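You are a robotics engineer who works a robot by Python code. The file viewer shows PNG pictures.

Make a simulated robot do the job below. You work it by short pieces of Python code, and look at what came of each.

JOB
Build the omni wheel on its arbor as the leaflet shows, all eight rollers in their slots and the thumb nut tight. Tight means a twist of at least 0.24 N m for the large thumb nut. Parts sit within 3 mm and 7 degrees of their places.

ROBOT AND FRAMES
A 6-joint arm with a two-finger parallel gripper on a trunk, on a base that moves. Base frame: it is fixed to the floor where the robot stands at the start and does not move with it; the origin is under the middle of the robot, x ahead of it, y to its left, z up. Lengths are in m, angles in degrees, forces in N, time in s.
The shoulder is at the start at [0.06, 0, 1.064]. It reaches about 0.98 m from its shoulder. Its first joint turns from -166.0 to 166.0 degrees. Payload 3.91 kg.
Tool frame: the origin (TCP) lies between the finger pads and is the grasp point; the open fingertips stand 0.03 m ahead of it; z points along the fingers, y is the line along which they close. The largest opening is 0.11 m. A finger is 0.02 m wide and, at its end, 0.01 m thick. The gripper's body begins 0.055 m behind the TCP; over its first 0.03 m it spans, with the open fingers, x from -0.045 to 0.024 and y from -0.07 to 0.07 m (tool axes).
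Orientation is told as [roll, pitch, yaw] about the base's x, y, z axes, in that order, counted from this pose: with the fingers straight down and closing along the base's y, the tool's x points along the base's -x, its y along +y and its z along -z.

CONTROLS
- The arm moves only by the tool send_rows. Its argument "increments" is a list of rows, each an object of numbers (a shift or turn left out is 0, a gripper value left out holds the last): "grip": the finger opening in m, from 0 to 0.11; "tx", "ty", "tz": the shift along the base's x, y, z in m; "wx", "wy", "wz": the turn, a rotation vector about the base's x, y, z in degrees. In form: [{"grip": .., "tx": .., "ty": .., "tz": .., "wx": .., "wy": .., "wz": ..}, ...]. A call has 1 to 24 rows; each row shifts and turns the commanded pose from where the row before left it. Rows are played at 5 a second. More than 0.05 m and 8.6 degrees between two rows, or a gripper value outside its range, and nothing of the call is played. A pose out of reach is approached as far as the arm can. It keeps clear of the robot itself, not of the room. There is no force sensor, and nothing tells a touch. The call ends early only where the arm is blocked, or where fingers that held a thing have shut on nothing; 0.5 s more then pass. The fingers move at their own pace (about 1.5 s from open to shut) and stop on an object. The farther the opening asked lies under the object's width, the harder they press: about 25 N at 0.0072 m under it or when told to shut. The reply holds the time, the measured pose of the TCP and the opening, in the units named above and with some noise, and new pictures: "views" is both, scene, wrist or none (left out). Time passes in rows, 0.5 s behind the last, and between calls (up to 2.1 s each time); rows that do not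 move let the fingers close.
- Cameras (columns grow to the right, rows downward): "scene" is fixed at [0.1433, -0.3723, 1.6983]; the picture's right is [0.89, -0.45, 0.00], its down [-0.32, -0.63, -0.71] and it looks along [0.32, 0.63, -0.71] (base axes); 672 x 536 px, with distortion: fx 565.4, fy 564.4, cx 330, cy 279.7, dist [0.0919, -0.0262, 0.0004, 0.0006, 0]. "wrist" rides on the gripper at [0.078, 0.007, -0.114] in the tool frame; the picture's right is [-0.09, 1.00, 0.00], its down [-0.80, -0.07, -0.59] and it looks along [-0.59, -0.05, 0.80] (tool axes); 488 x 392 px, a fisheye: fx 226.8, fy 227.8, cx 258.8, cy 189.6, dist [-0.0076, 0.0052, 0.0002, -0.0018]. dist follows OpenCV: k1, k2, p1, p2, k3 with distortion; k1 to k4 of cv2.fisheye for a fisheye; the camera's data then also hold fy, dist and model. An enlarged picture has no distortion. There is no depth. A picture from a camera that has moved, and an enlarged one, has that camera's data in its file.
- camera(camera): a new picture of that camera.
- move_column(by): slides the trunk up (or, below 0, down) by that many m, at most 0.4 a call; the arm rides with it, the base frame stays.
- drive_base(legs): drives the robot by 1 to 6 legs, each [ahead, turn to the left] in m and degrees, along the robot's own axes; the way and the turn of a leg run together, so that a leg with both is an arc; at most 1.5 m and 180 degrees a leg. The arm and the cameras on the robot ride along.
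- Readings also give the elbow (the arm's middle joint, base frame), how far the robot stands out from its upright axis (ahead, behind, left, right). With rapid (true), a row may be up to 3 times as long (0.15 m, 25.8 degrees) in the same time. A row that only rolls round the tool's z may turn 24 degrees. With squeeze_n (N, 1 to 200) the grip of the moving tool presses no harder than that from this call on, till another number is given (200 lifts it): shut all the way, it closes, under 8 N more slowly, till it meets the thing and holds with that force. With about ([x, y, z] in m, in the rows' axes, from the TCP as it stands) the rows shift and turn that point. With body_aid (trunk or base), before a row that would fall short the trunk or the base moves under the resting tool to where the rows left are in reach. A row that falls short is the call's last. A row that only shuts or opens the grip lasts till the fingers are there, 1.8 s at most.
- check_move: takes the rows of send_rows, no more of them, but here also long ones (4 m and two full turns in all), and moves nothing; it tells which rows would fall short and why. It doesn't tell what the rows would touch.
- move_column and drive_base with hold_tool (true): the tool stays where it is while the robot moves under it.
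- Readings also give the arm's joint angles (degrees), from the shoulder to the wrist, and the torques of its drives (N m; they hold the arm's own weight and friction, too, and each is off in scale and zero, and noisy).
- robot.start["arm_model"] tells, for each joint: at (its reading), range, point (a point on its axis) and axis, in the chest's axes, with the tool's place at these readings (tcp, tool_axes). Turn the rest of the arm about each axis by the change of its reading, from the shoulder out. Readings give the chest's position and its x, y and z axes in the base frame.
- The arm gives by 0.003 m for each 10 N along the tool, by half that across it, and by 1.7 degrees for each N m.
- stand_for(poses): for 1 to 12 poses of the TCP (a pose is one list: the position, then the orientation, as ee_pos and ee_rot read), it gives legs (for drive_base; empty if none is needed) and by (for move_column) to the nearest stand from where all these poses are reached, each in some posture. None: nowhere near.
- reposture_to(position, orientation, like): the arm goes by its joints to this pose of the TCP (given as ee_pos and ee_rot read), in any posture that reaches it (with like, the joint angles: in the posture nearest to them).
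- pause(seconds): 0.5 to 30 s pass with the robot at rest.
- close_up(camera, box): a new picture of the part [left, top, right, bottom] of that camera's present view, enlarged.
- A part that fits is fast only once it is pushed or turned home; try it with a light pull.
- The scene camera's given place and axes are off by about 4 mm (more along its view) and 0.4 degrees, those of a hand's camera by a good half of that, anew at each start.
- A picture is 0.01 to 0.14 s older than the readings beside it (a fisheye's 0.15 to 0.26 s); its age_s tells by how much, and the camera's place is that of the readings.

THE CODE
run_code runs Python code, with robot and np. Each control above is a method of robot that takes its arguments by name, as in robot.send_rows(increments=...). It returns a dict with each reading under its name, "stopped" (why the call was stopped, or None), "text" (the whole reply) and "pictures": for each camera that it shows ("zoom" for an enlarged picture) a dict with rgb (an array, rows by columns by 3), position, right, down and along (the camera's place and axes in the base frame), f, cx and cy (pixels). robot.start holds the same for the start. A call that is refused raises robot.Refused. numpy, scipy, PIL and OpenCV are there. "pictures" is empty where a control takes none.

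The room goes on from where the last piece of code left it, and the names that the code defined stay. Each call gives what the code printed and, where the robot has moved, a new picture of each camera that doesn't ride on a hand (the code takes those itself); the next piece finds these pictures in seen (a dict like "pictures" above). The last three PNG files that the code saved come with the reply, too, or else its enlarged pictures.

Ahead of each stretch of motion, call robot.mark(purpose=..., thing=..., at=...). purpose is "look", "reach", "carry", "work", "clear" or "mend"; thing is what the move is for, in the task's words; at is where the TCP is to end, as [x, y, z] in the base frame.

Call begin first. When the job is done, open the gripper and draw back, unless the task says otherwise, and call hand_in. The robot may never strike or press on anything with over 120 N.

Request:
begin()

```text
The code runs in /workdir/runs/start0.
t: 0.0
ee_pos: [0.1434, 0.486, 1.2072]
ee_rot: [0.0, 0.0, 0.1]
finger_gap: 0.1099
joint angles: [-80.3, 12.5, 0.0, 88.6, 0.0, 78.9, 80.3]
joint torques: [0.92, -15.29, -0.52, -8.59, -0.02, 0.11, -0.14]
elbow: [0.0788, 0.1201, 1.4471]
trunk travel left (down, up): [-0.489, 0.121]
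robot x, y, heading: [-0.0041, -0.0009, 0.1]
stands out: [0.26, 0.26, 0.557, 0.263]
chest position: [0.0004, 0.0006, 1.0634]
chest axes: [[1.0, -0.0001, 0.0], [0.0001, 1.0, -0.0001], [0.0, 0.0001, 1.0]]
at 0 s; pictures: scene
```

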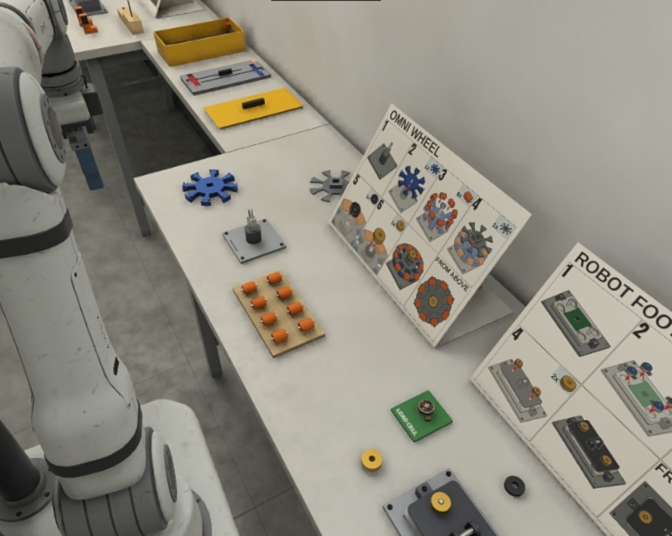

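```python
from PIL import Image
print(robot.start.keys())
print(robot.start['arm_model'])
p=robot.start['pictures']['scene']
print({k:v for k,v in p.items() if k!='rgb'})
def zoom(box,name,cam='scene'):
    r=robot.close_up(camera=cam,box=box)
    z=r['pictures']['zoom']
    Image.fromarray(z['rgb']).save(name)
    return z
z=zoom([320,95,540,350],'a.png')
print({k:v for k,v in z.items() if k!='rgb'}, z['rgb'].shape)
z=zoom([350,110,470,230],'b.png')
z=zoom([160,150,370,370],'c.png')
```

```text
dict_keys(['stopped', 'text', 't', 'ee_pos', 'ee_rot', 'finger_gap', 'joint angles', 'joint torques', 'elbow', 'trunk travel left (down, up)', 'robot x, y, heading', 'stands out', 'chest position', 'chest axes', 'pictures', 'arm_model'])
{'at': [-80.32, 12.48, 0.0, 88.64, 0.0, 78.88, 80.31], 'range': [[-164.0, 164.0], [-84.0, 118.0], [0.0, 0.0], [2.0, 147.0], [-164.0, 164.0], [-115.0, 115.0], [-172.0, 172.0]], 'point': [[0.06, -0.0001, -0.1598], [0.06, -0.0001, 0.0002], [0.0644, 0.0255, 0.1173], [0.0808, 0.1215, 0.3825], [0.1015, 0.2432, 0.3968], [0.1431, 0.4865, 0.3483], [0.1431, 0.4866, 0.2783]], 'axis': [[0.0, 0.0001, -1.0], [-0.9858, 0.1682, 0.0], [0.0, 0.0, 0.0], [-0.9858, 0.1682, 0.0], [0.165, 0.9673, -0.1927], [-0.9858, 0.1682, 0.0], [0.0, 0.0001, -1.0]], 'slides': [False, False, False, False, False, False, False], 'tcp': [0.1431, 0.4866, 0.1433], 'tool_axes': [[-1.0, -0.0001, 0.0], [-0.0001, 1.0, 0.0001], [0.0, 0.0001, -1.0]]}
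{'position': array([ 0.1433, -0.3723,  1.6983]), 'right': array([ 0.8949, -0.4463,  0.    ]), 'down': array([-0.3155, -0.6327, -0.7072]), 'along': array([ 0.3156,  0.6329, -0.707 ]), 'f': 565.4, 'cx': 330.0, 'cy': 279.7, 'fy': 564.4, 'dist': array([ 0.0919, -0.0262,  0.0004,  0.0006,  0.    ]), 'model': 'radial', 'age_s': 0.091}
{'position': array([ 0.1433, -0.3723,  1.6983]), 'right': array([ 0.8949, -0.4463,  0.    ]), 'down': array([-0.3155, -0.6327, -0.7072]), 'along': array([ 0.3156,  0.6329, -0.707 ]), 'f': 1198.2, 'cx': 126.9, 'cy': 388.5, 'age_s': 0.091} (538, 672, 3)
at 0 s; pictures: a.png, b.png, c.png
```

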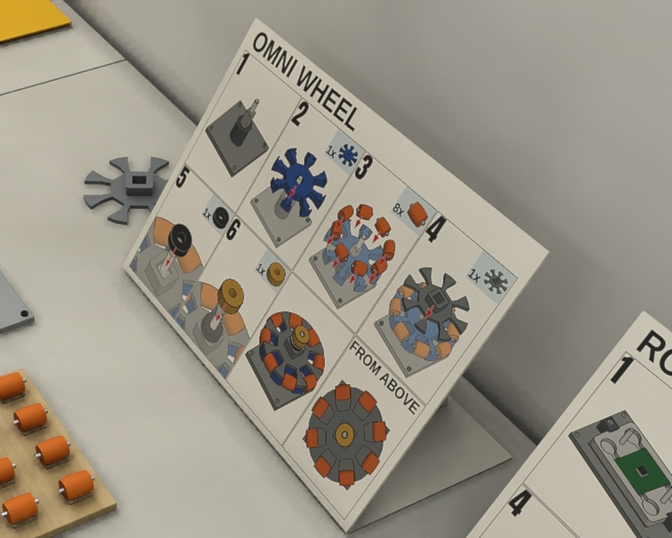

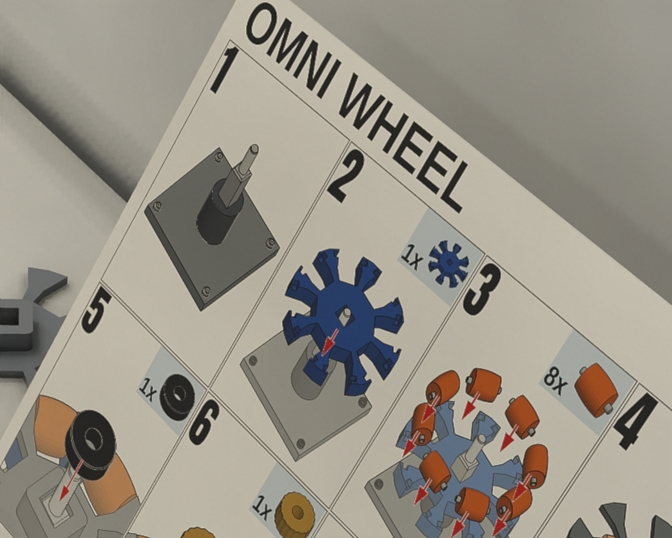

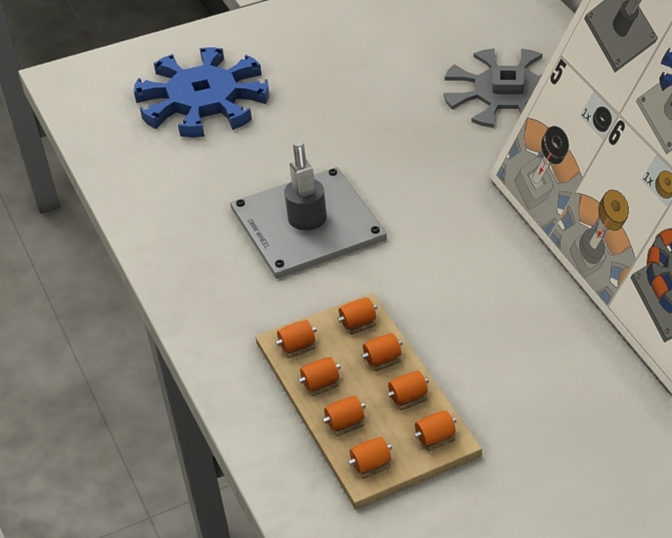

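```python
z=zoom([325,185,405,265],'a.png')
z=zoom([350,215,430,295],'b.png')
z=zoom([415,180,515,280],'c.png')
```

```text
at 0 s; pictures: a.png, b.png, c.png
```

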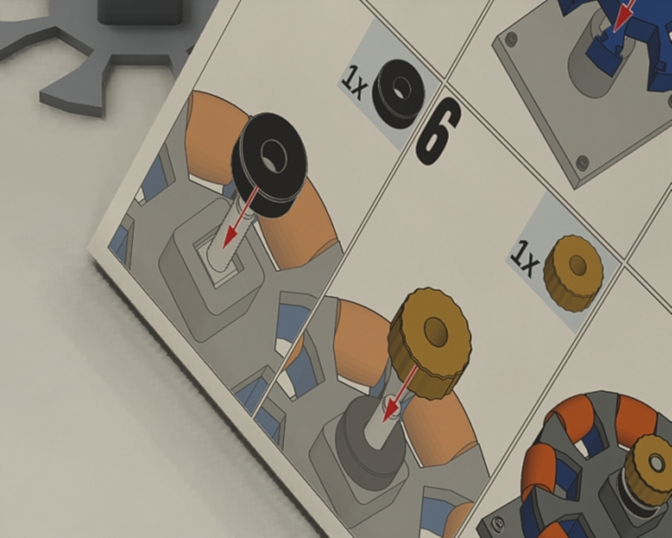

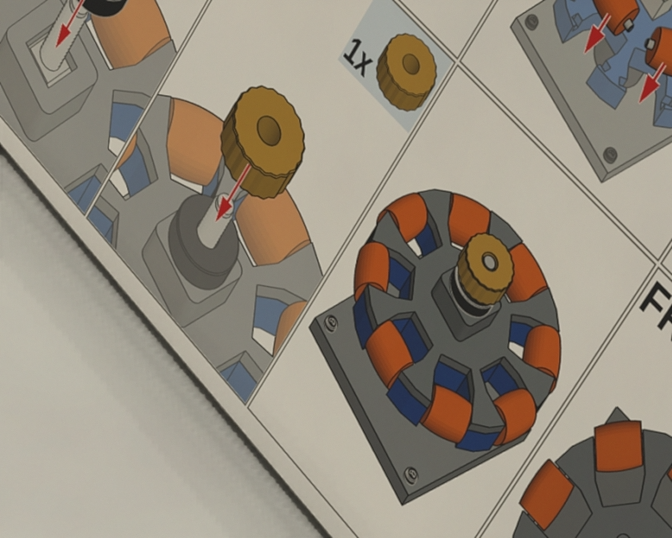

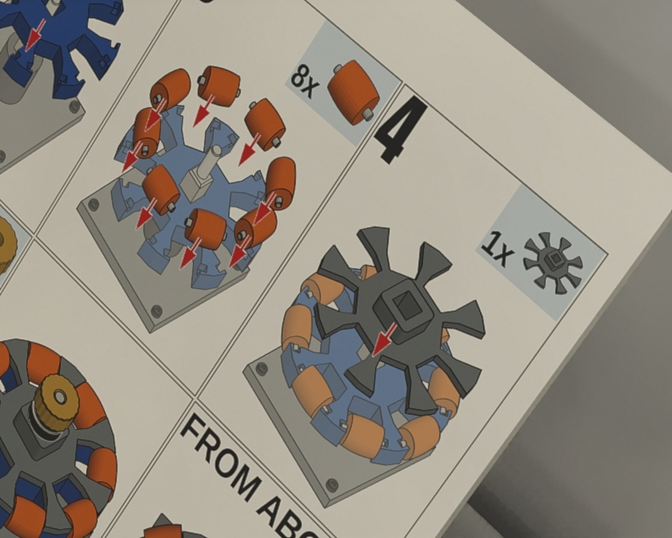

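```python
z=zoom([340,370,560,536],'a.png')
z=zoom([460,235,672,536],'b.png')
z=zoom([380,235,475,335],'c.png')
```

```text
at 0 s; pictures: a.png, b.png, c.png
```

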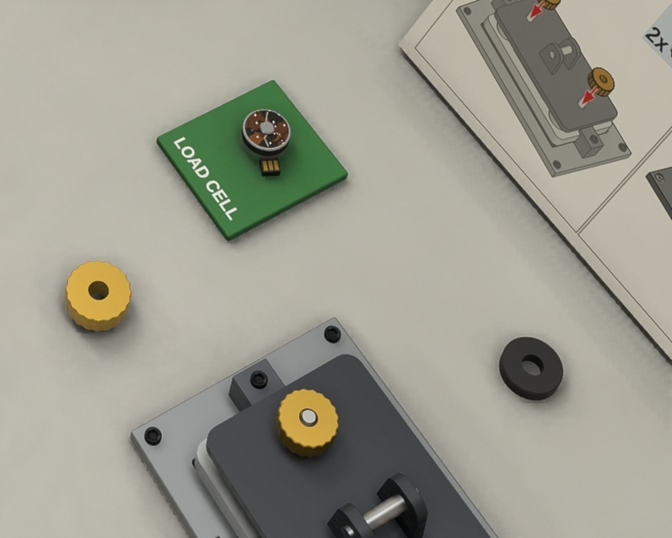

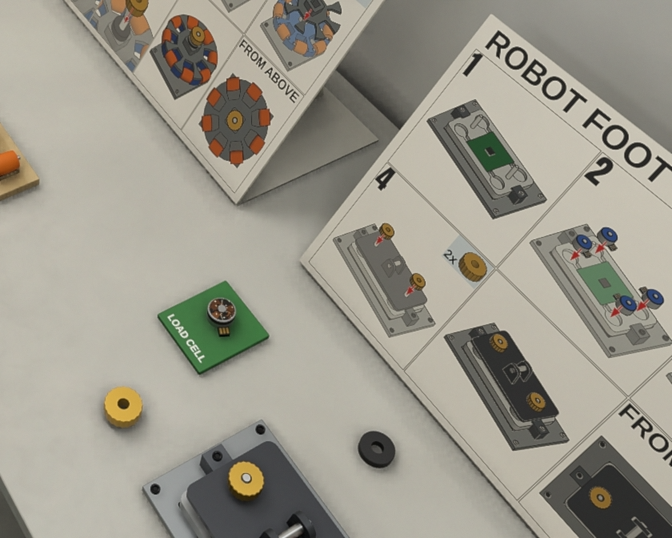

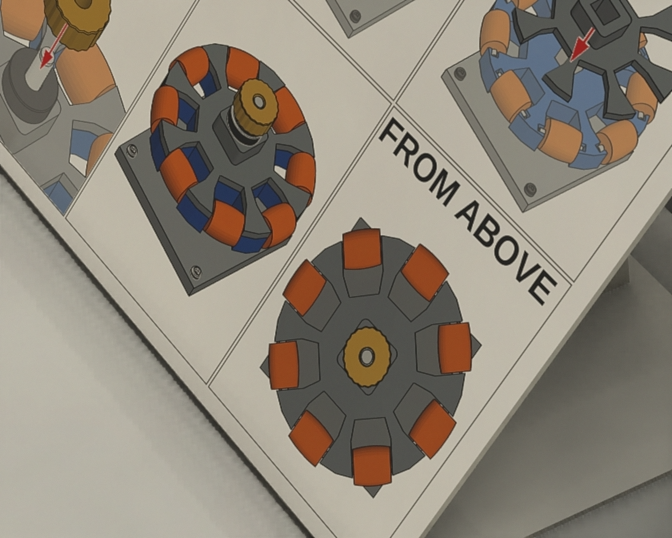

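```python
Z={}
Z['hub']=zoom([170,155,250,219],'a.png')
Z['arb']=zoom([212,200,296,267],'b.png')
Z['cov']=zoom([295,155,375,219],'c.png')
for k in Z: print({a:b for a,b in Z[k].items() if a!='rgb'})
```

```text
{'position': array([ 0.1433, -0.3723,  1.6983]), 'right': array([ 0.8949, -0.4463,  0.    ]), 'down': array([-0.3155, -0.6327, -0.7072]), 'along': array([ 0.3156,  0.6329, -0.707 ]), 'f': 4762.1, 'cx': 1339.5, 'cy': 1046.2, 'age_s': 0.091}
{'position': array([ 0.1433, -0.3723,  1.6983]), 'right': array([ 0.8949, -0.4463,  0.    ]), 'down': array([-0.3155, -0.6327, -0.7072]), 'along': array([ 0.3156,  0.6329, -0.707 ]), 'f': 4535.6, 'cx': 943.7, 'cy': 639.1, 'age_s': 0.091}
{'position': array([ 0.1433, -0.3723,  1.6983]), 'right': array([ 0.8949, -0.4463,  0.    ]), 'down': array([-0.3155, -0.6327, -0.7072]), 'along': array([ 0.3156,  0.6329, -0.707 ]), 'f': 4753.5, 'cx': 294.0, 'cy': 1046.9, 'age_s': 0.091}
at 0 s; pictures: a.png, b.png, c.png
```

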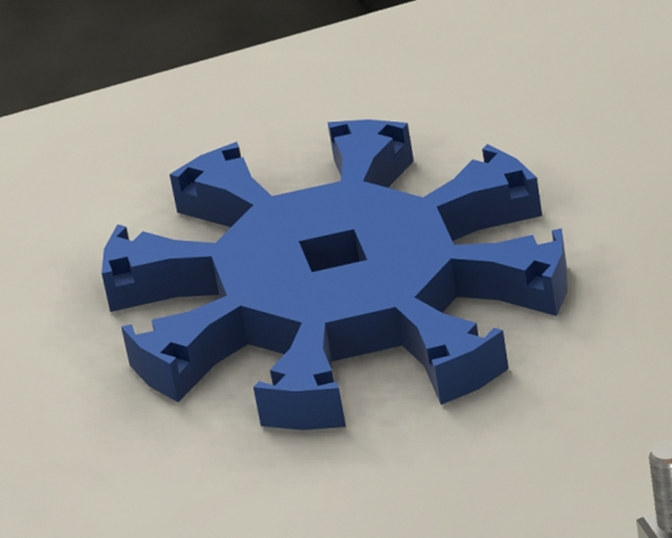

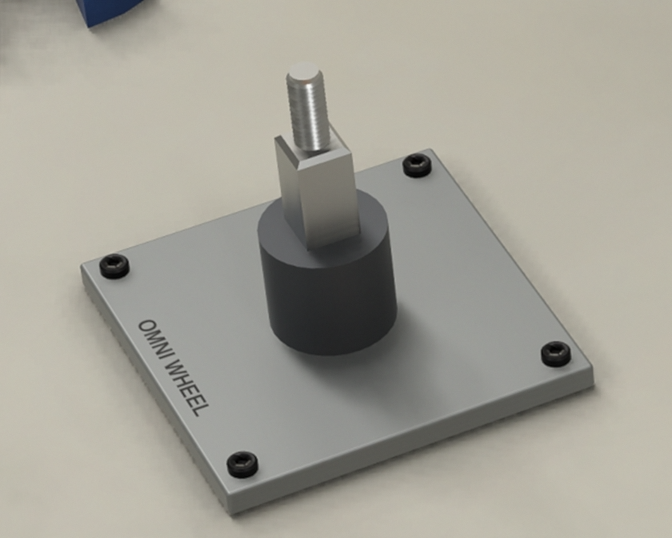

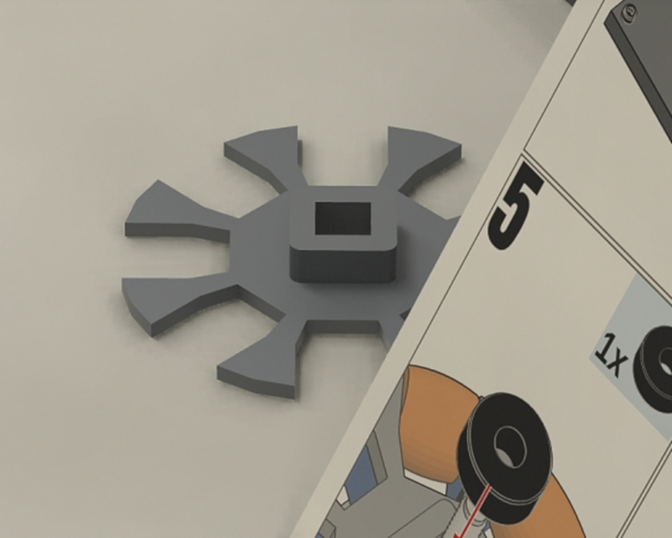

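```python
Z['rol']=zoom([220,262,340,358],'a.png')
Z['nut']=zoom([342,436,402,484],'b.png')
Z['spa']=zoom([484,462,544,510],'c.png')
```

```text
at 0 s; pictures: a.png, b.png, c.png
```

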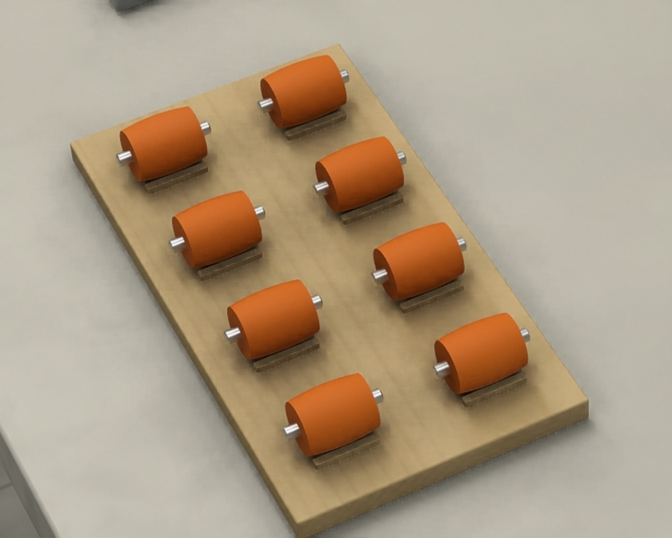

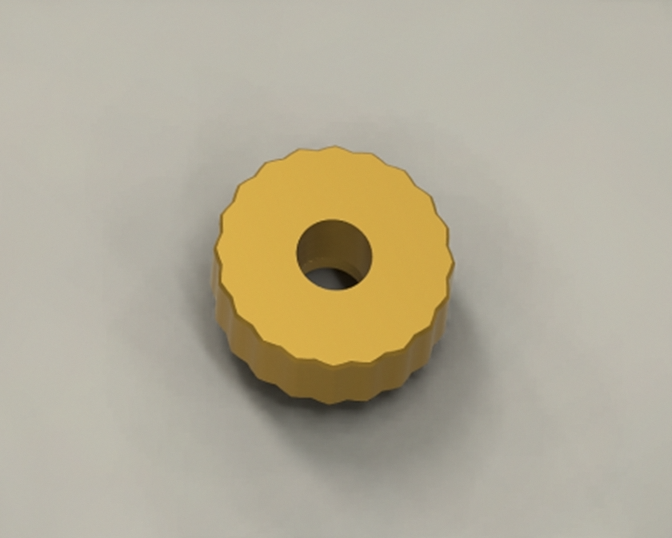

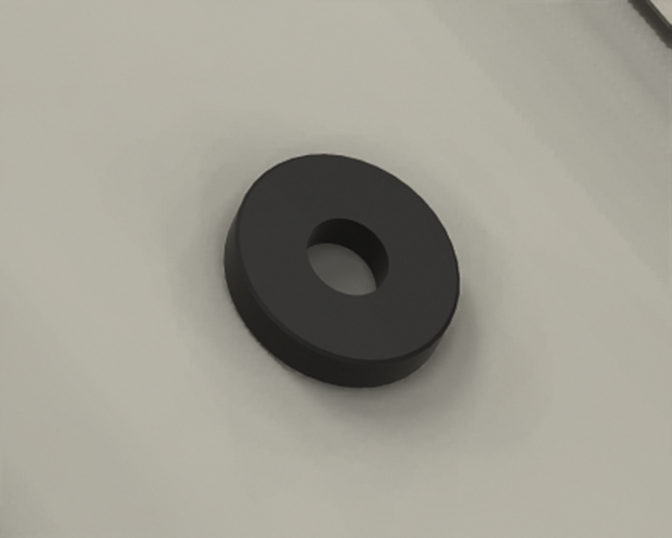

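```python
r=robot.camera(camera='wrist')
w=r['pictures']['wrist']
print({a:b for a,b in w.items() if a!='rgb'})
Image.fromarray(w['rgb']).resize((976,784),Image.LANCZOS).save('a.png')
W0=w
print(r['text'])
```

```text
{'position': array([0.0653, 0.4938, 1.3207]), 'right': array([8.780e-02, 9.961e-01, 2.000e-04]), 'down': array([ 0.8016, -0.0707,  0.5936]), 'along': array([ 0.5914, -0.0519, -0.8047]), 'f': 226.8, 'cx': 258.8, 'cy': 189.6, 'fy': 227.8, 'dist': array([-0.0076,  0.0052,  0.0002, -0.0018]), 'model': 'fisheye', 'age_s': 0.208}
taken
at 0 s; pictures: a.png
```

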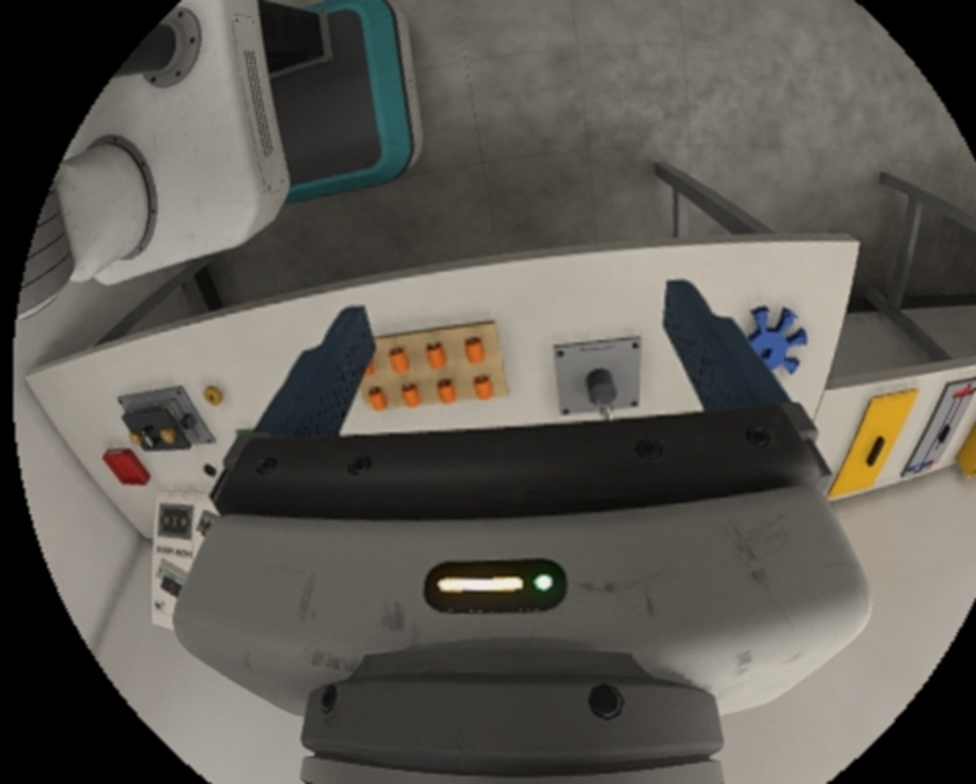

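```python
W={}
W['arb0']=zoom([260,160,336,220],'a.png','wrist')
W['hub0']=zoom([350,140,420,196],'b.png','wrist')
W['rol0']=zoom([178,150,264,218],'c.png','wrist')
for k in W: print({a:b for a,b in W[k].items() if a!='rgb'},W[k]['rgb'].shape)
```

```text
{'position': array([0.0653, 0.4938, 1.3207]), 'right': array([8.780e-02, 9.961e-01, 2.000e-04]), 'down': array([ 0.8016, -0.0707,  0.5936]), 'along': array([ 0.5914, -0.0519, -0.8047]), 'f': 1387.7, 'cx': -7.4, 'cy': 241.0, 'age_s': 0.208} (488, 488, 3)
{'position': array([0.0653, 0.4938, 1.3207]), 'right': array([8.780e-02, 9.961e-01, 2.000e-04]), 'down': array([ 0.8016, -0.0707,  0.5936]), 'along': array([ 0.5914, -0.0519, -0.8047]), 'f': 1068.8, 'cx': -455.5, 'cy': 370.2, 'age_s': 0.208} (488, 488, 3)
{'position': array([0.0653, 0.4938, 1.3207]), 'right': array([8.780e-02, 9.961e-01, 2.000e-04]), 'down': array([ 0.8016, -0.0707,  0.5936]), 'along': array([ 0.5914, -0.0519, -0.8047]), 'f': 1221.5, 'cx': 459.7, 'cy': 276.2, 'age_s': 0.208} (488, 488, 3)
at 0 s; pictures: a.png, b.png, c.png
```

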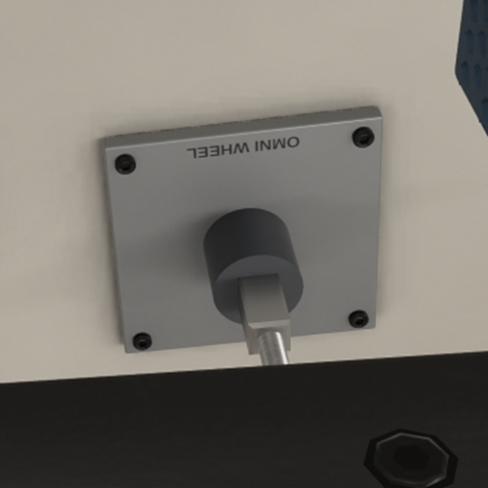

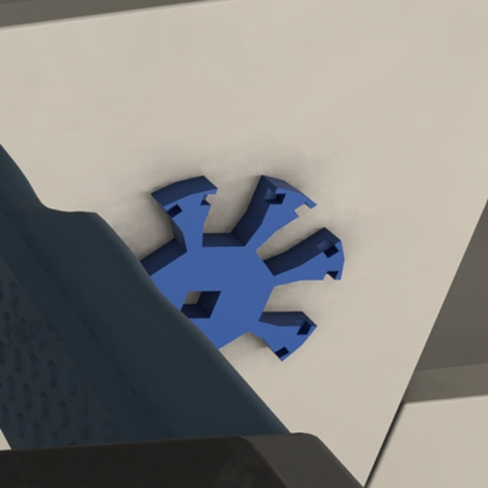

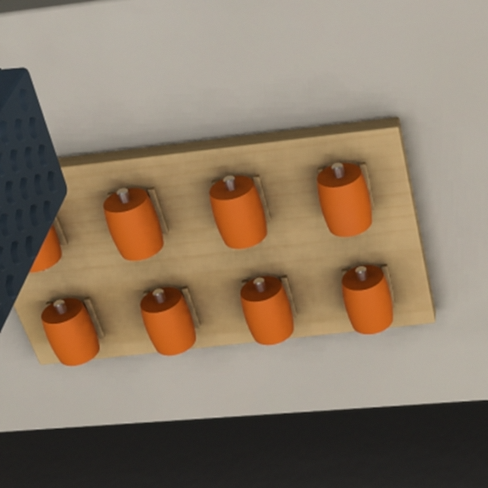

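```python
import cv2
from scipy.spatial.transform import Rotation as Rot
from scipy.optimize import least_squares
np.set_printoptions(precision=4,suppress=True,linewidth=150)
def ray(z,u,v):
    d=z['right']*(u-z['cx'])/z['f']+z['down']*(v-z['cy'])/z.get('fy',z['f'])+z['along']
    return np.array(z['position']),d/np.linalg.norm(d)
def proj(z,P):
    P=np.atleast_2d(P)-z['position']
    w=P@z['along']
    return np.stack([z['cx']+z['f']*(P@z['right'])/w, z['cy']+z.get('fy',z['f'])*(P@z['down'])/w],-1)
def onz(z,u,v,h):
    o,d=ray(z,u,v); return o+d*(h-o[2])/d[2]
def tri(*obs):
    A=np.zeros((3,3));b=np.zeros(3);R=[]
    for z,u,v in obs:
        o,d=ray(z,u,v);M=np.eye(3)-np.outer(d,d);A+=M;b+=M@o;R.append((o,M))
    P=np.linalg.solve(A,b)
    return P,[round(1000*np.linalg.norm(M@(P-o)),2) for o,M in R]
za,wa=Z['arb'],W['arb0']
for s,w_ in [((114,262),(364,138)),((242,460),(125,165)),((556,350),(142,343)),((417,161),(358,320)),((81,265),(383,118)),((229,495),(105,149)),((593,362),(126,353)),((431,149),(375,328))]:
    print(tri((za,*s),(wa,*w_)))
zr,wr=Z['rol'],W['rol0']
for s,w_ in [((70,144),(399,126)),((338,44),(435,322)),((120,158),(337,168)),((174,245),(229,181)),((229,335),(122,193)),((438,371),(59,305))]:
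    print(tri((zr,*s),(wr,*w_)))
```

```text
(array([0.3699, 0.6145, 0.8615]), [np.float64(3.63), np.float64(3.63)])
(array([0.3739, 0.5207, 0.8615]), [np.float64(3.24), np.float64(3.24)])
(array([0.4685, 0.5253, 0.8601]), [np.float64(3.16), np.float64(3.16)])
(array([0.4643, 0.619 , 0.8603]), [np.float64(3.82), np.float64(3.82)])
(array([0.3625, 0.6217, 0.8585]), [np.float64(2.96), np.float64(2.96)])
(array([0.3673, 0.513 , 0.8582]), [np.float64(2.76), np.float64(2.76)])
(array([0.4764, 0.5184, 0.8576]), [np.float64(3.53), np.float64(3.53)])
(array([0.4721, 0.6275, 0.8565]), [np.float64(3.25), np.float64(3.25)])
(array([0.3246, 0.4456, 0.8596]), [np.float64(2.48), np.float64(2.48)])
(array([0.434 , 0.4504, 0.8592]), [np.float64(2.65), np.float64(2.65)])
(array([0.3356, 0.4181, 0.8726]), [np.float64(2.55), np.float64(2.55)])
(array([0.3382, 0.3704, 0.8718]), [np.float64(2.32), np.float64(2.32)])
(array([0.3401, 0.3228, 0.8718]), [np.float64(2.31), np.float64(2.31)])
(array([0.3986, 0.2773, 0.8704]), [np.float64(1.86), np.float64(1.86)])
at 0 s; pictures: none, as the robot has not moved
```

```python
T=0.851
zh=Z['hub']
print('hub hole',[onz(zh,*p,T+0.014) for p in [(299,241),(355,229),(367,259),(311,272)]])
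for p in [(255,386),(341,390),(260,425),(345,427),(121,327),(174,364),(178,401),(436,367),(502,330),(563,229),(556,277),(409,122),(328,122),(104,273),(118,226)]:
    print(p,onz(zh,*p,T+0.014),onz(zh,*p,T))
def vheight(z,bot,top,h0):
    B=onz(z,*bot,h0);o,d=ray(z,*top)
    t=((B-o)[:2]@d[:2])/(d[:2]@d[:2]);return (o+t*d)[2]-h0,(o+t*d-B)[:2]
print('hub h',vheight(zh,(345,427),(341,390),T),vheight(zh,(178,401),(174,364),T))
print('plate',vheight(za,(231,515),(229,495),T))
print('cover',[onz(Z['cov'],*p,T+0.017) for p in [(315,202),(371,202),(371,235),(315,235),(290,218),(397,218),(343,186),(343,250)]])
print('cov h',vheight(Z['cov'],(153,337),(151,324),T),vheight(Z['cov'],(343,282),(343,250),T+0.005))
print('nut',[onz(Z['nut'],*p,T+0.018) for p in [(334,255),(216,255),(454,262),(296,255),(373,255)]])
print('spa',[onz(Z['spa'],*p,T+0.008) for p in [(348,257),(238,225),(459,290)]])
print(robot.start['text'])
```

```text
hub hole [array([0.3893, 0.8156, 0.865 ]), array([0.4062, 0.814 , 0.865 ]), array([0.4045, 0.7978, 0.865 ]), array([0.3877, 0.799 , 0.865 ])]
(255, 386) [0.3561 0.7529 0.865 ] [0.3597 0.7718 0.851 ]
(341, 390) [0.3777 0.74   0.865 ] [0.3816 0.7587 0.851 ]
(260, 425) [0.3519 0.7346 0.865 ] [0.3554 0.7532 0.851 ]
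(345, 427) [0.3733 0.7229 0.865 ] [0.3771 0.7413 0.851 ]
(121, 327) [0.3297 0.7976 0.865 ] [0.3328 0.8173 0.851 ]
(174, 364) [0.3384 0.7734 0.865 ] [0.3416 0.7927 0.851 ]
(178, 401) [0.3343 0.7559 0.865 ] [0.3375 0.7749 0.851 ]
(436, 367) [0.4056 0.7383 0.865 ] [0.41   0.7569 0.851 ]
(502, 330) [0.4286 0.7467 0.865 ] [0.4334 0.7655 0.851 ]
(563, 229) [0.4618 0.7863 0.865 ] [0.4671 0.8057 0.851 ]
(556, 277) [0.4516 0.7643 0.865 ] [0.4568 0.7834 0.851 ]
(409, 122) [0.4387 0.8605 0.865 ] [0.4437 0.8812 0.851 ]
(328, 122) [0.4164 0.8716 0.865 ] [0.421  0.8925 0.851 ]
(104, 273) [0.3328 0.8258 0.865 ] [0.336  0.8459 0.851 ]
(118, 226) [0.3432 0.8471 0.865 ] [0.3466 0.8676 0.851 ]
hub h (np.float64(0.01315168666431199), array([ 0.0008, -0.0002])) (np.float64(0.013085433190751172), array([ 0.0011, -0.0002]))
plate (np.float64(0.0073906761812675414), array([ 0.0003, -0.0001]))
cover [array([0.6798, 0.6895, 0.868 ]), array([0.6949, 0.682 , 0.868 ]), array([0.6872, 0.667 , 0.868 ]), array([0.6722, 0.6744, 0.868 ]), array([0.6694, 0.6855, 0.868 ]), array([0.6981, 0.6712, 0.868 ]), array([0.6911, 0.6932, 0.868 ]), array([0.6763, 0.6639, 0.868 ])]
cov h (np.float64(0.00474263026081212), array([-0.0004,  0.0002])) (np.float64(0.011575066721505434), array([-0.0001,  0.    ]))
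nut [array([ 0.3951, -0.0139,  0.869 ]), array([ 0.3804, -0.0065,  0.869 ]), array([ 0.4096, -0.0223,  0.869 ]), array([ 0.3904, -0.0115,  0.869 ]), array([ 0.4   , -0.0163,  0.869 ])]
spa [array([ 0.5723, -0.1409,  0.859 ]), array([ 0.5618, -0.1305,  0.859 ]), array([ 0.5827, -0.1513,  0.859 ])]
t: 0.0
ee_pos: [0.1434, 0.486, 1.2072]
ee_rot: [0.0, 0.0, 0.1]
finger_gap: 0.1099
joint angles: [-80.3, 12.5, 0.0, 88.6, 0.0, 78.9, 80.3]
joint torques: [0.92, -15.29, -0.52, -8.59, -0.02, 0.11, -0.14]
elbow: [0.0788, 0.1201, 1.4471]
trunk travel left (down, up): [-0.489, 0.121]
robot x, y, heading: [-0.0041, -0.0009, 0.1]
stands out: [0.26, 0.26, 0.557, 0.263]
chest position: [0.0004, 0.0006, 1.0634]
chest axes: [[1.0, -0.0001, 0.0], [0.0001, 1.0, -0.0001], [0.0, 0.0001, 1.0]]
at 0 s; pictures: none, as the robot has not moved
```

```python
Z['grip']=zoom([20,80,160,200],'a.png')
W['fl']=zoom([110,140,210,230],'b.png','wrist')
W['fr']=zoom([315,125,415,215],'c.png','wrist')
S0=zoom([0,0,672,536],'d_.jpg')
poses=[[0.397,0.806,0.88,0,0,0],[0.684,0.678,0.885,0,0,-26],[0.684,0.678,1.0,0,0,-26],[0.42,0.57,0.92,0,0,0],[0.42,0.57,1.02,0,0,0],[0.572,-0.141,0.88,0,0,0],[0.395,-0.014,0.88,0,0,0],[0.355,0.275,0.89,0,0,0]]
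r=robot.stand_for(poses=poses);print(r['text'])
def undist(p,u,v):
    K=np.array([[p['f'],0,p['cx']],[0,p['fy'],p['cy']],[0,0,1]])
    if p.get('model')=='fisheye':
        q=cv2.fisheye.undistortPoints(np.array([[[u,v]]],float),K,np.array(p['dist']),P=K)
    else: q=cv2.undistortPoints(np.array([[[u,v]]],float),K,np.array(p['dist']),P=K)
    return q[0,0]
p0=robot.start['pictures']['scene']
for q in [(134,178),(319,535),(328,124),(329,225),(435,348),(471,379),(514,312)]:
    print(q,onz(p0,*undist(p0,*q),T))
```

```text
legs: [[0.0, 45.0], [0.4243, 0.0], [0.0, -30.0]]
by: -0.3
(134, 178) [0.2385 0.9376 0.851 ]
(319, 535) [ 0.2745 -0.0734  0.851 ]
(328, 124) [0.8019 0.9617 0.851 ]
(329, 225) [0.6005 0.5499 0.851 ]
(435, 348) [0.6171 0.1349 0.851 ]
(471, 379) [0.6349 0.0484 0.851 ]
(514, 312) [0.808  0.1418 0.851 ]
at 0 s; pictures: scene, a.png, b.png, c.png
```

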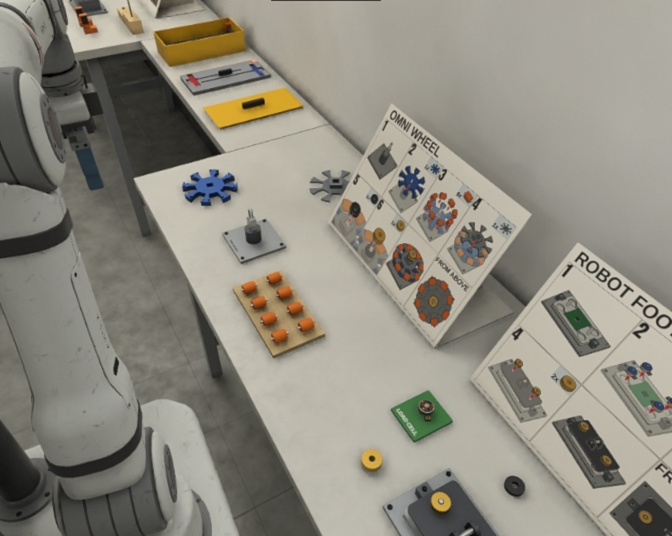

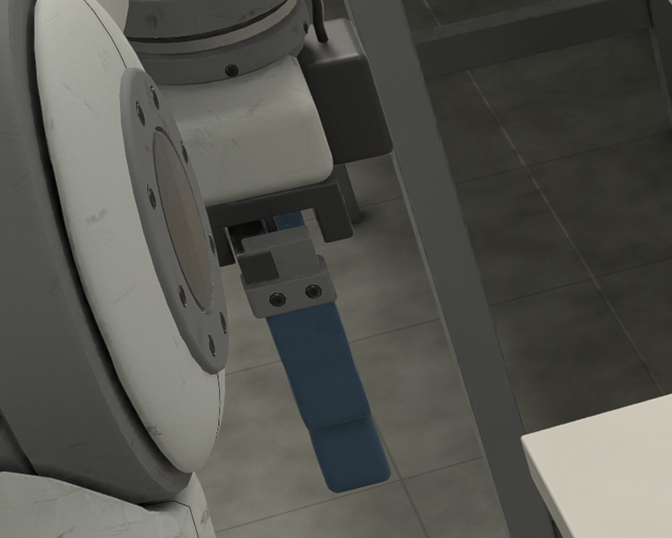

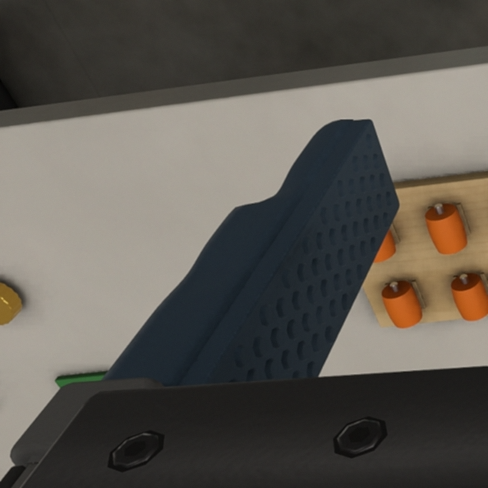

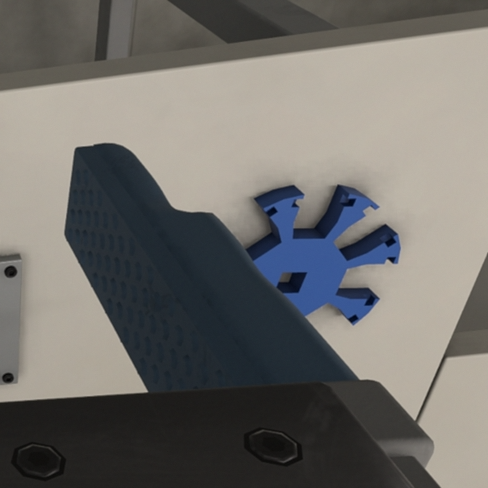

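```python
def projd(p,P):
    P=np.atleast_2d(P)-p['position']
    C=np.stack([P@p['right'],P@p['down'],P@p['along']],-1)
    if p.get('model')=='fisheye':
        r=np.hypot(C[:,0],C[:,1])+1e-12;th=np.arctan2(r,C[:,2]);k=p['dist']
        td=th*(1+k[0]*th**2+k[1]*th**4+k[2]*th**6+k[3]*th**8)
        return np.stack([p['cx']+p['f']*td*C[:,0]/r,p['cy']+p['fy']*td*C[:,1]/r],-1)
    x=C[:,0]/C[:,2];y=C[:,1]/C[:,2]
    if 'dist' in p:
        k1,k2,p1,p2,k3=p['dist'];r2=x*x+y*y;s=1+k1*r2+k2*r2**2+k3*r2**3
        x,y=x*s+2*p1*x*y+p2*(r2+2*x*x),y*s+p1*(r2+2*y*y)+2*p2*x*y
    return np.stack([p['cx']+p['f']*x,p['cy']+p.get('fy',p['f'])*y],-1)
def ortho(p,c,half,h,n=800):
    # top view: up = +x, left = +y
    g=(np.arange(n)-(n-1)/2)*2*half/n
    X,Y=np.meshgrid(c[0]-g,c[1]-g,indexing='ij')
    uv=projd(p,np.stack([X.ravel(),Y.ravel(),np.full(X.size,h)],-1)).reshape(n,n,2).astype(np.float32)
    return cv2.remap(p['rgb'],uv[...,0],uv[...,1],cv2.INTER_CUBIC)
def grid(im,c,half,step):
    im=im.copy();n=im.shape[0]
    for k in range(-100,100):
        v=k*step
        a=int(round((c[0]-v)*n/(2*half)+(n-1)/2));b=int(round((c[1]-v)*n/(2*half)+(n-1)/2))
        if 0<=a<n: cv2.line(im,(0,a),(n,a),(255,255,0),1);cv2.putText(im,'x%.3f'%v,(2,a-2),0,0.4,(255,0,0))
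        if 0<=b<n: cv2.line(im,(b,0),(b,n),(255,255,0),1);cv2.putText(im,'y%.3f'%v,(b+2,12),0,0.4,(255,0,0))
    return im
def save(im,n): Image.fromarray(im).save(n)
save(grid(ortho(W0,(0.2,0.4),1.0,0.0),(0.2,0.4),1.0,0.2),'a.png')
save(grid(ortho(W0,(0.2,0.3),0.7,0.86),(0.2,0.3),0.7,0.1),'b.png')
save(grid(ortho(p0,(0.4,0.3),0.7,0.851),(0.4,0.3),0.7,0.1),'c.png')
```

```text
at 0 s; pictures: a.png, b.png, c.png
```

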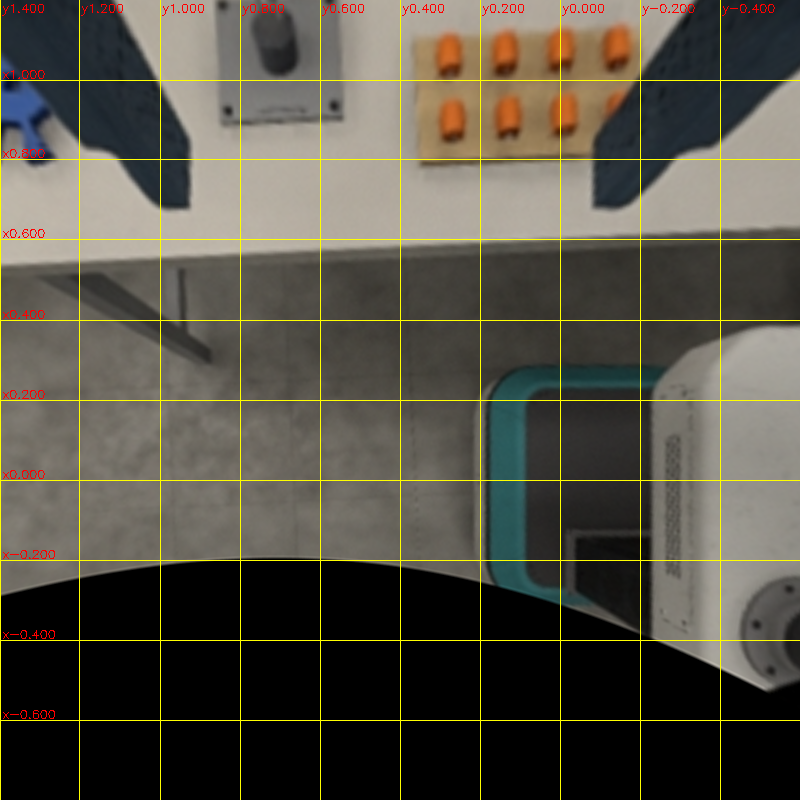

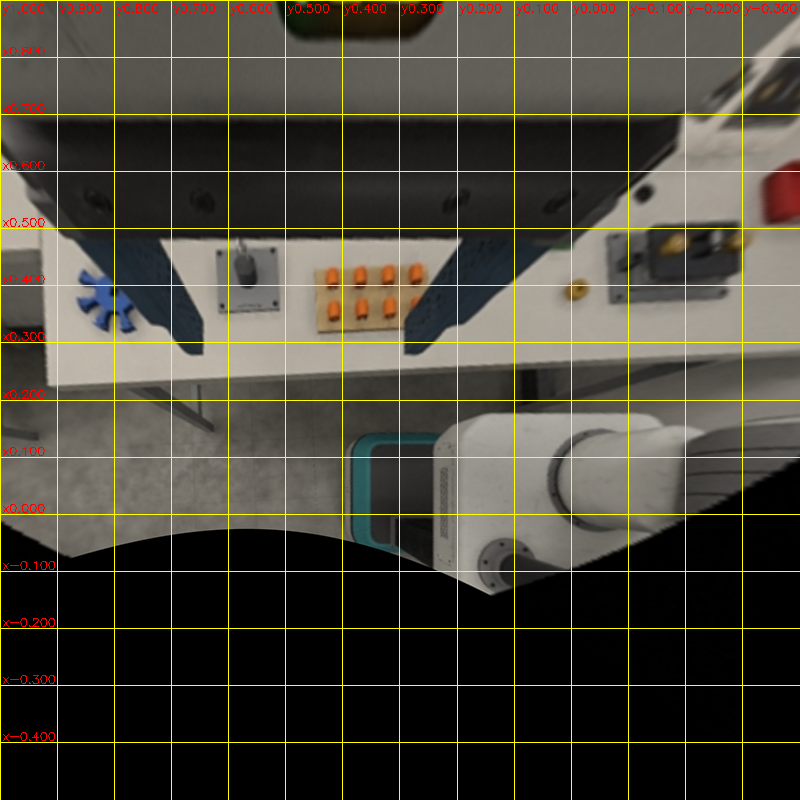

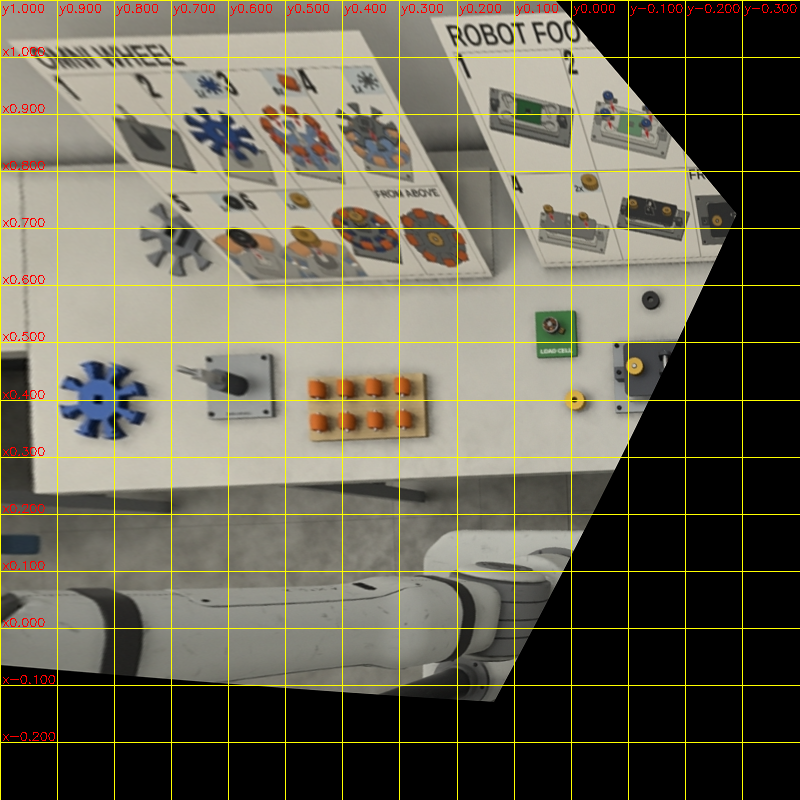

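```python
R0=np.diag([-1.,1,-1])
def Rtool(rpy): return Rot.from_euler('xyz',rpy,degrees=True).as_matrix()@R0
tcp=np.array([0.1433,0.4866,1.2067]);R=R0
for nm,sy in (('fl',-1),('fr',1)):
    print(nm,W[nm]['f'],proj(W[nm],[tcp+R@np.array([sx*0.01,sy*0.055,0.03]) for sx in(1,-1)]))
for nm,q in (('fl',(372,120)),('fl',(399,205)),('fr',(75,148)),('fr',(65,235))):
    print(R.T@(onz(W[nm],*q,tcp[2]-0.03)-tcp))
save(grid(ortho(zh,(0.397,0.8066),0.08,0.865,960),(0.397,0.8066),0.08,0.02),'a.png')
save(grid(ortho(Z['cov'],(0.6835,0.6782),0.08,0.856,960),(0.6835,0.6782),0.08,0.02),'b.png')
Z['rol1']=zoom([262,322,298,351],'c.png')
```

```text
fl 856.8 [[373.7553 122.3995]
 [403.3651 212.5345]]
fr 810.1 [[ 76.7342 151.1532]
 [ 65.1402 242.6075]]
[ 0.0105 -0.0552  0.03  ]
[-0.0082 -0.0554  0.03  ]
[0.0107 0.0546 0.03  ]
[-0.0082  0.0548  0.03  ]
at 0 s; pictures: a.png, b.png, c.png
```

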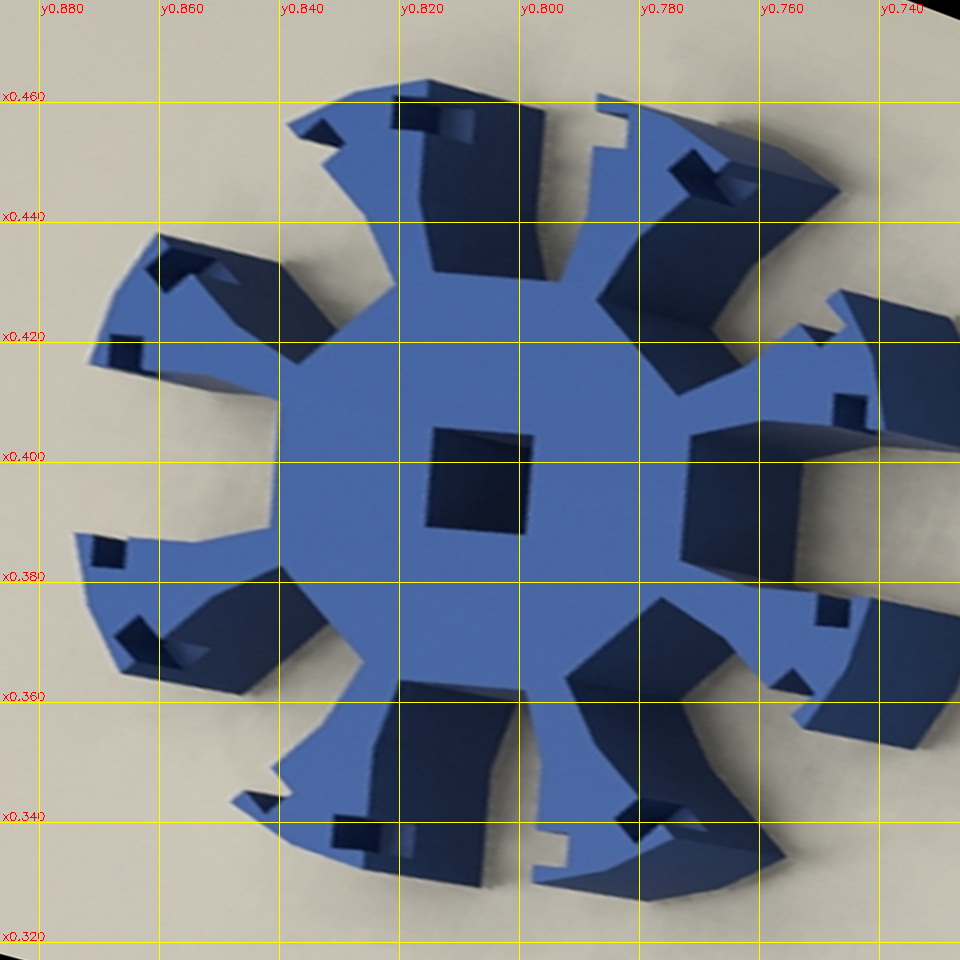

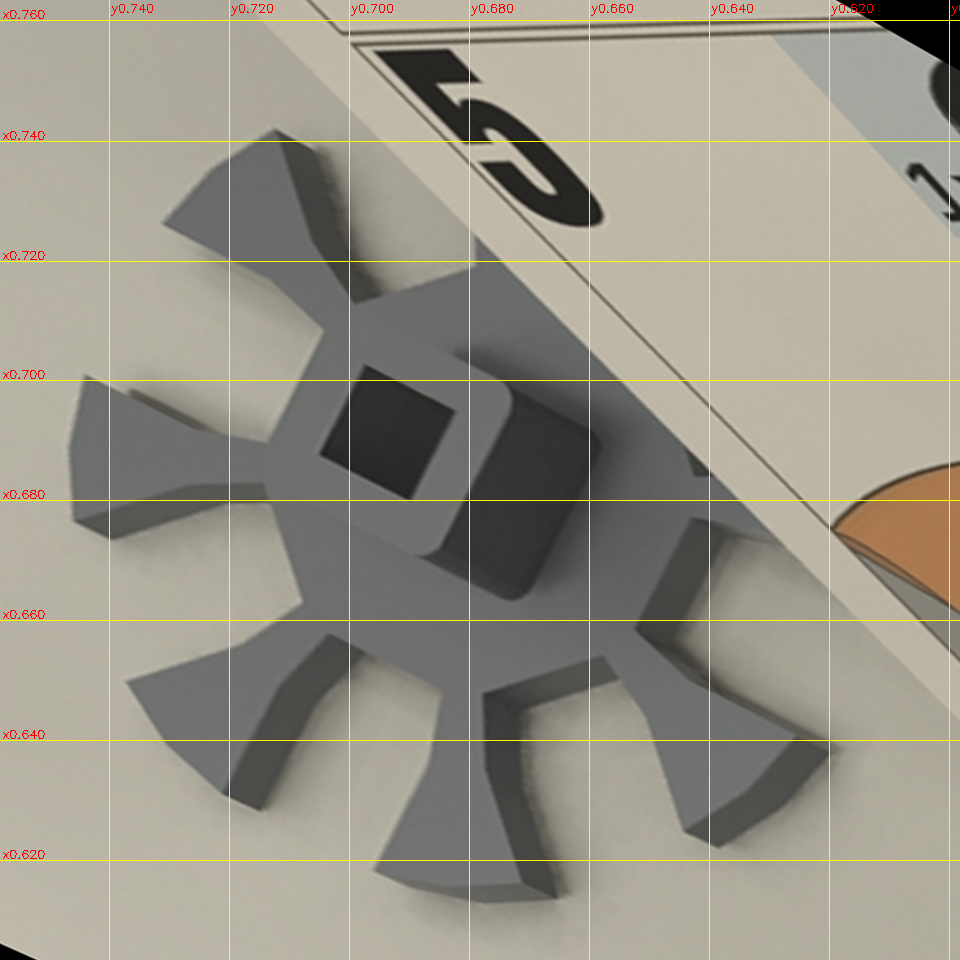

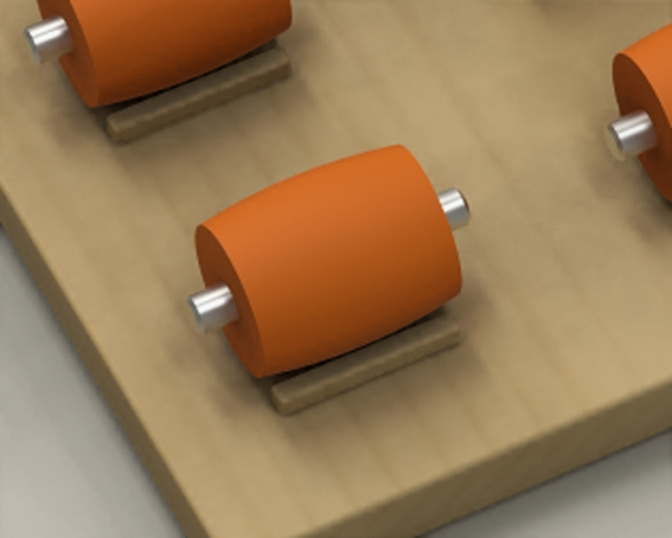

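```python
robot.mark(purpose='reach',thing='blue hub plate of the omni wheel',at=[0.163,0.818,1.207])
r=robot.drive_base(legs=[[-0.11,-85],[-0.265,0],[0,85],[0.117,0]])
print(r['text'])
print({a:b for a,b in r['pictures']['scene'].items() if a!='rgb'})
w=robot.camera(camera='wrist')['pictures']['wrist'];W1=w
print({a:b for a,b in w.items() if a!='rgb'})
Image.fromarray(w['rgb']).resize((976,784),Image.LANCZOS).save('a.png')
last=r
```

```text
t: 10.9
ee_pos: [0.166, 0.8253, 1.2073]
ee_rot: [0.1, -0.2, -0.9]
finger_gap: 0.1099
joint angles: [-80.4, 12.4, 0.0, 88.7, -0.1, 78.8, 80.4]
joint torques: [0.79, -15.62, -0.66, -8.44, -0.1, 0.05, -0.07]
elbow: [0.0977, 0.4595, 1.4448]
trunk travel left (down, up): [-0.489, 0.121]
robot x, y, heading: [0.0178, 0.3395, -1.1]
stands out: [0.26, 0.26, 0.557, 0.263]
chest position: [0.0166, 0.3413, 1.0644]
chest axes: [[0.9999, -0.0169, 0.0005], [0.0169, 0.9999, -0.0002], [-0.0005, 0.0002, 1.0]]
{'position': array([ 0.1433, -0.3723,  1.6983]), 'right': array([ 0.8949, -0.4463,  0.    ]), 'down': array([-0.3155, -0.6327, -0.7072]), 'along': array([ 0.3156,  0.6329, -0.707 ]), 'f': 565.4, 'cx': 330.0, 'cy': 279.7, 'fy': 564.4, 'dist': array([ 0.0919, -0.0262,  0.0004,  0.0006,  0.    ]), 'model': 'radial', 'age_s': 0.099}
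{'position': array([0.0878, 0.833 , 1.3202]), 'right': array([0.1063, 0.9943, 0.0004]), 'down': array([ 0.7979, -0.0856,  0.5967]), 'along': array([ 0.5933, -0.0631, -0.8025]), 'f': 226.8, 'cx': 258.8, 'cy': 189.6, 'fy': 227.8, 'dist': array([-0.0076,  0.0052,  0.0002, -0.0018]), 'model': 'fisheye', 'age_s': 0.216}
at 11 s; pictures: scene, a.png
```

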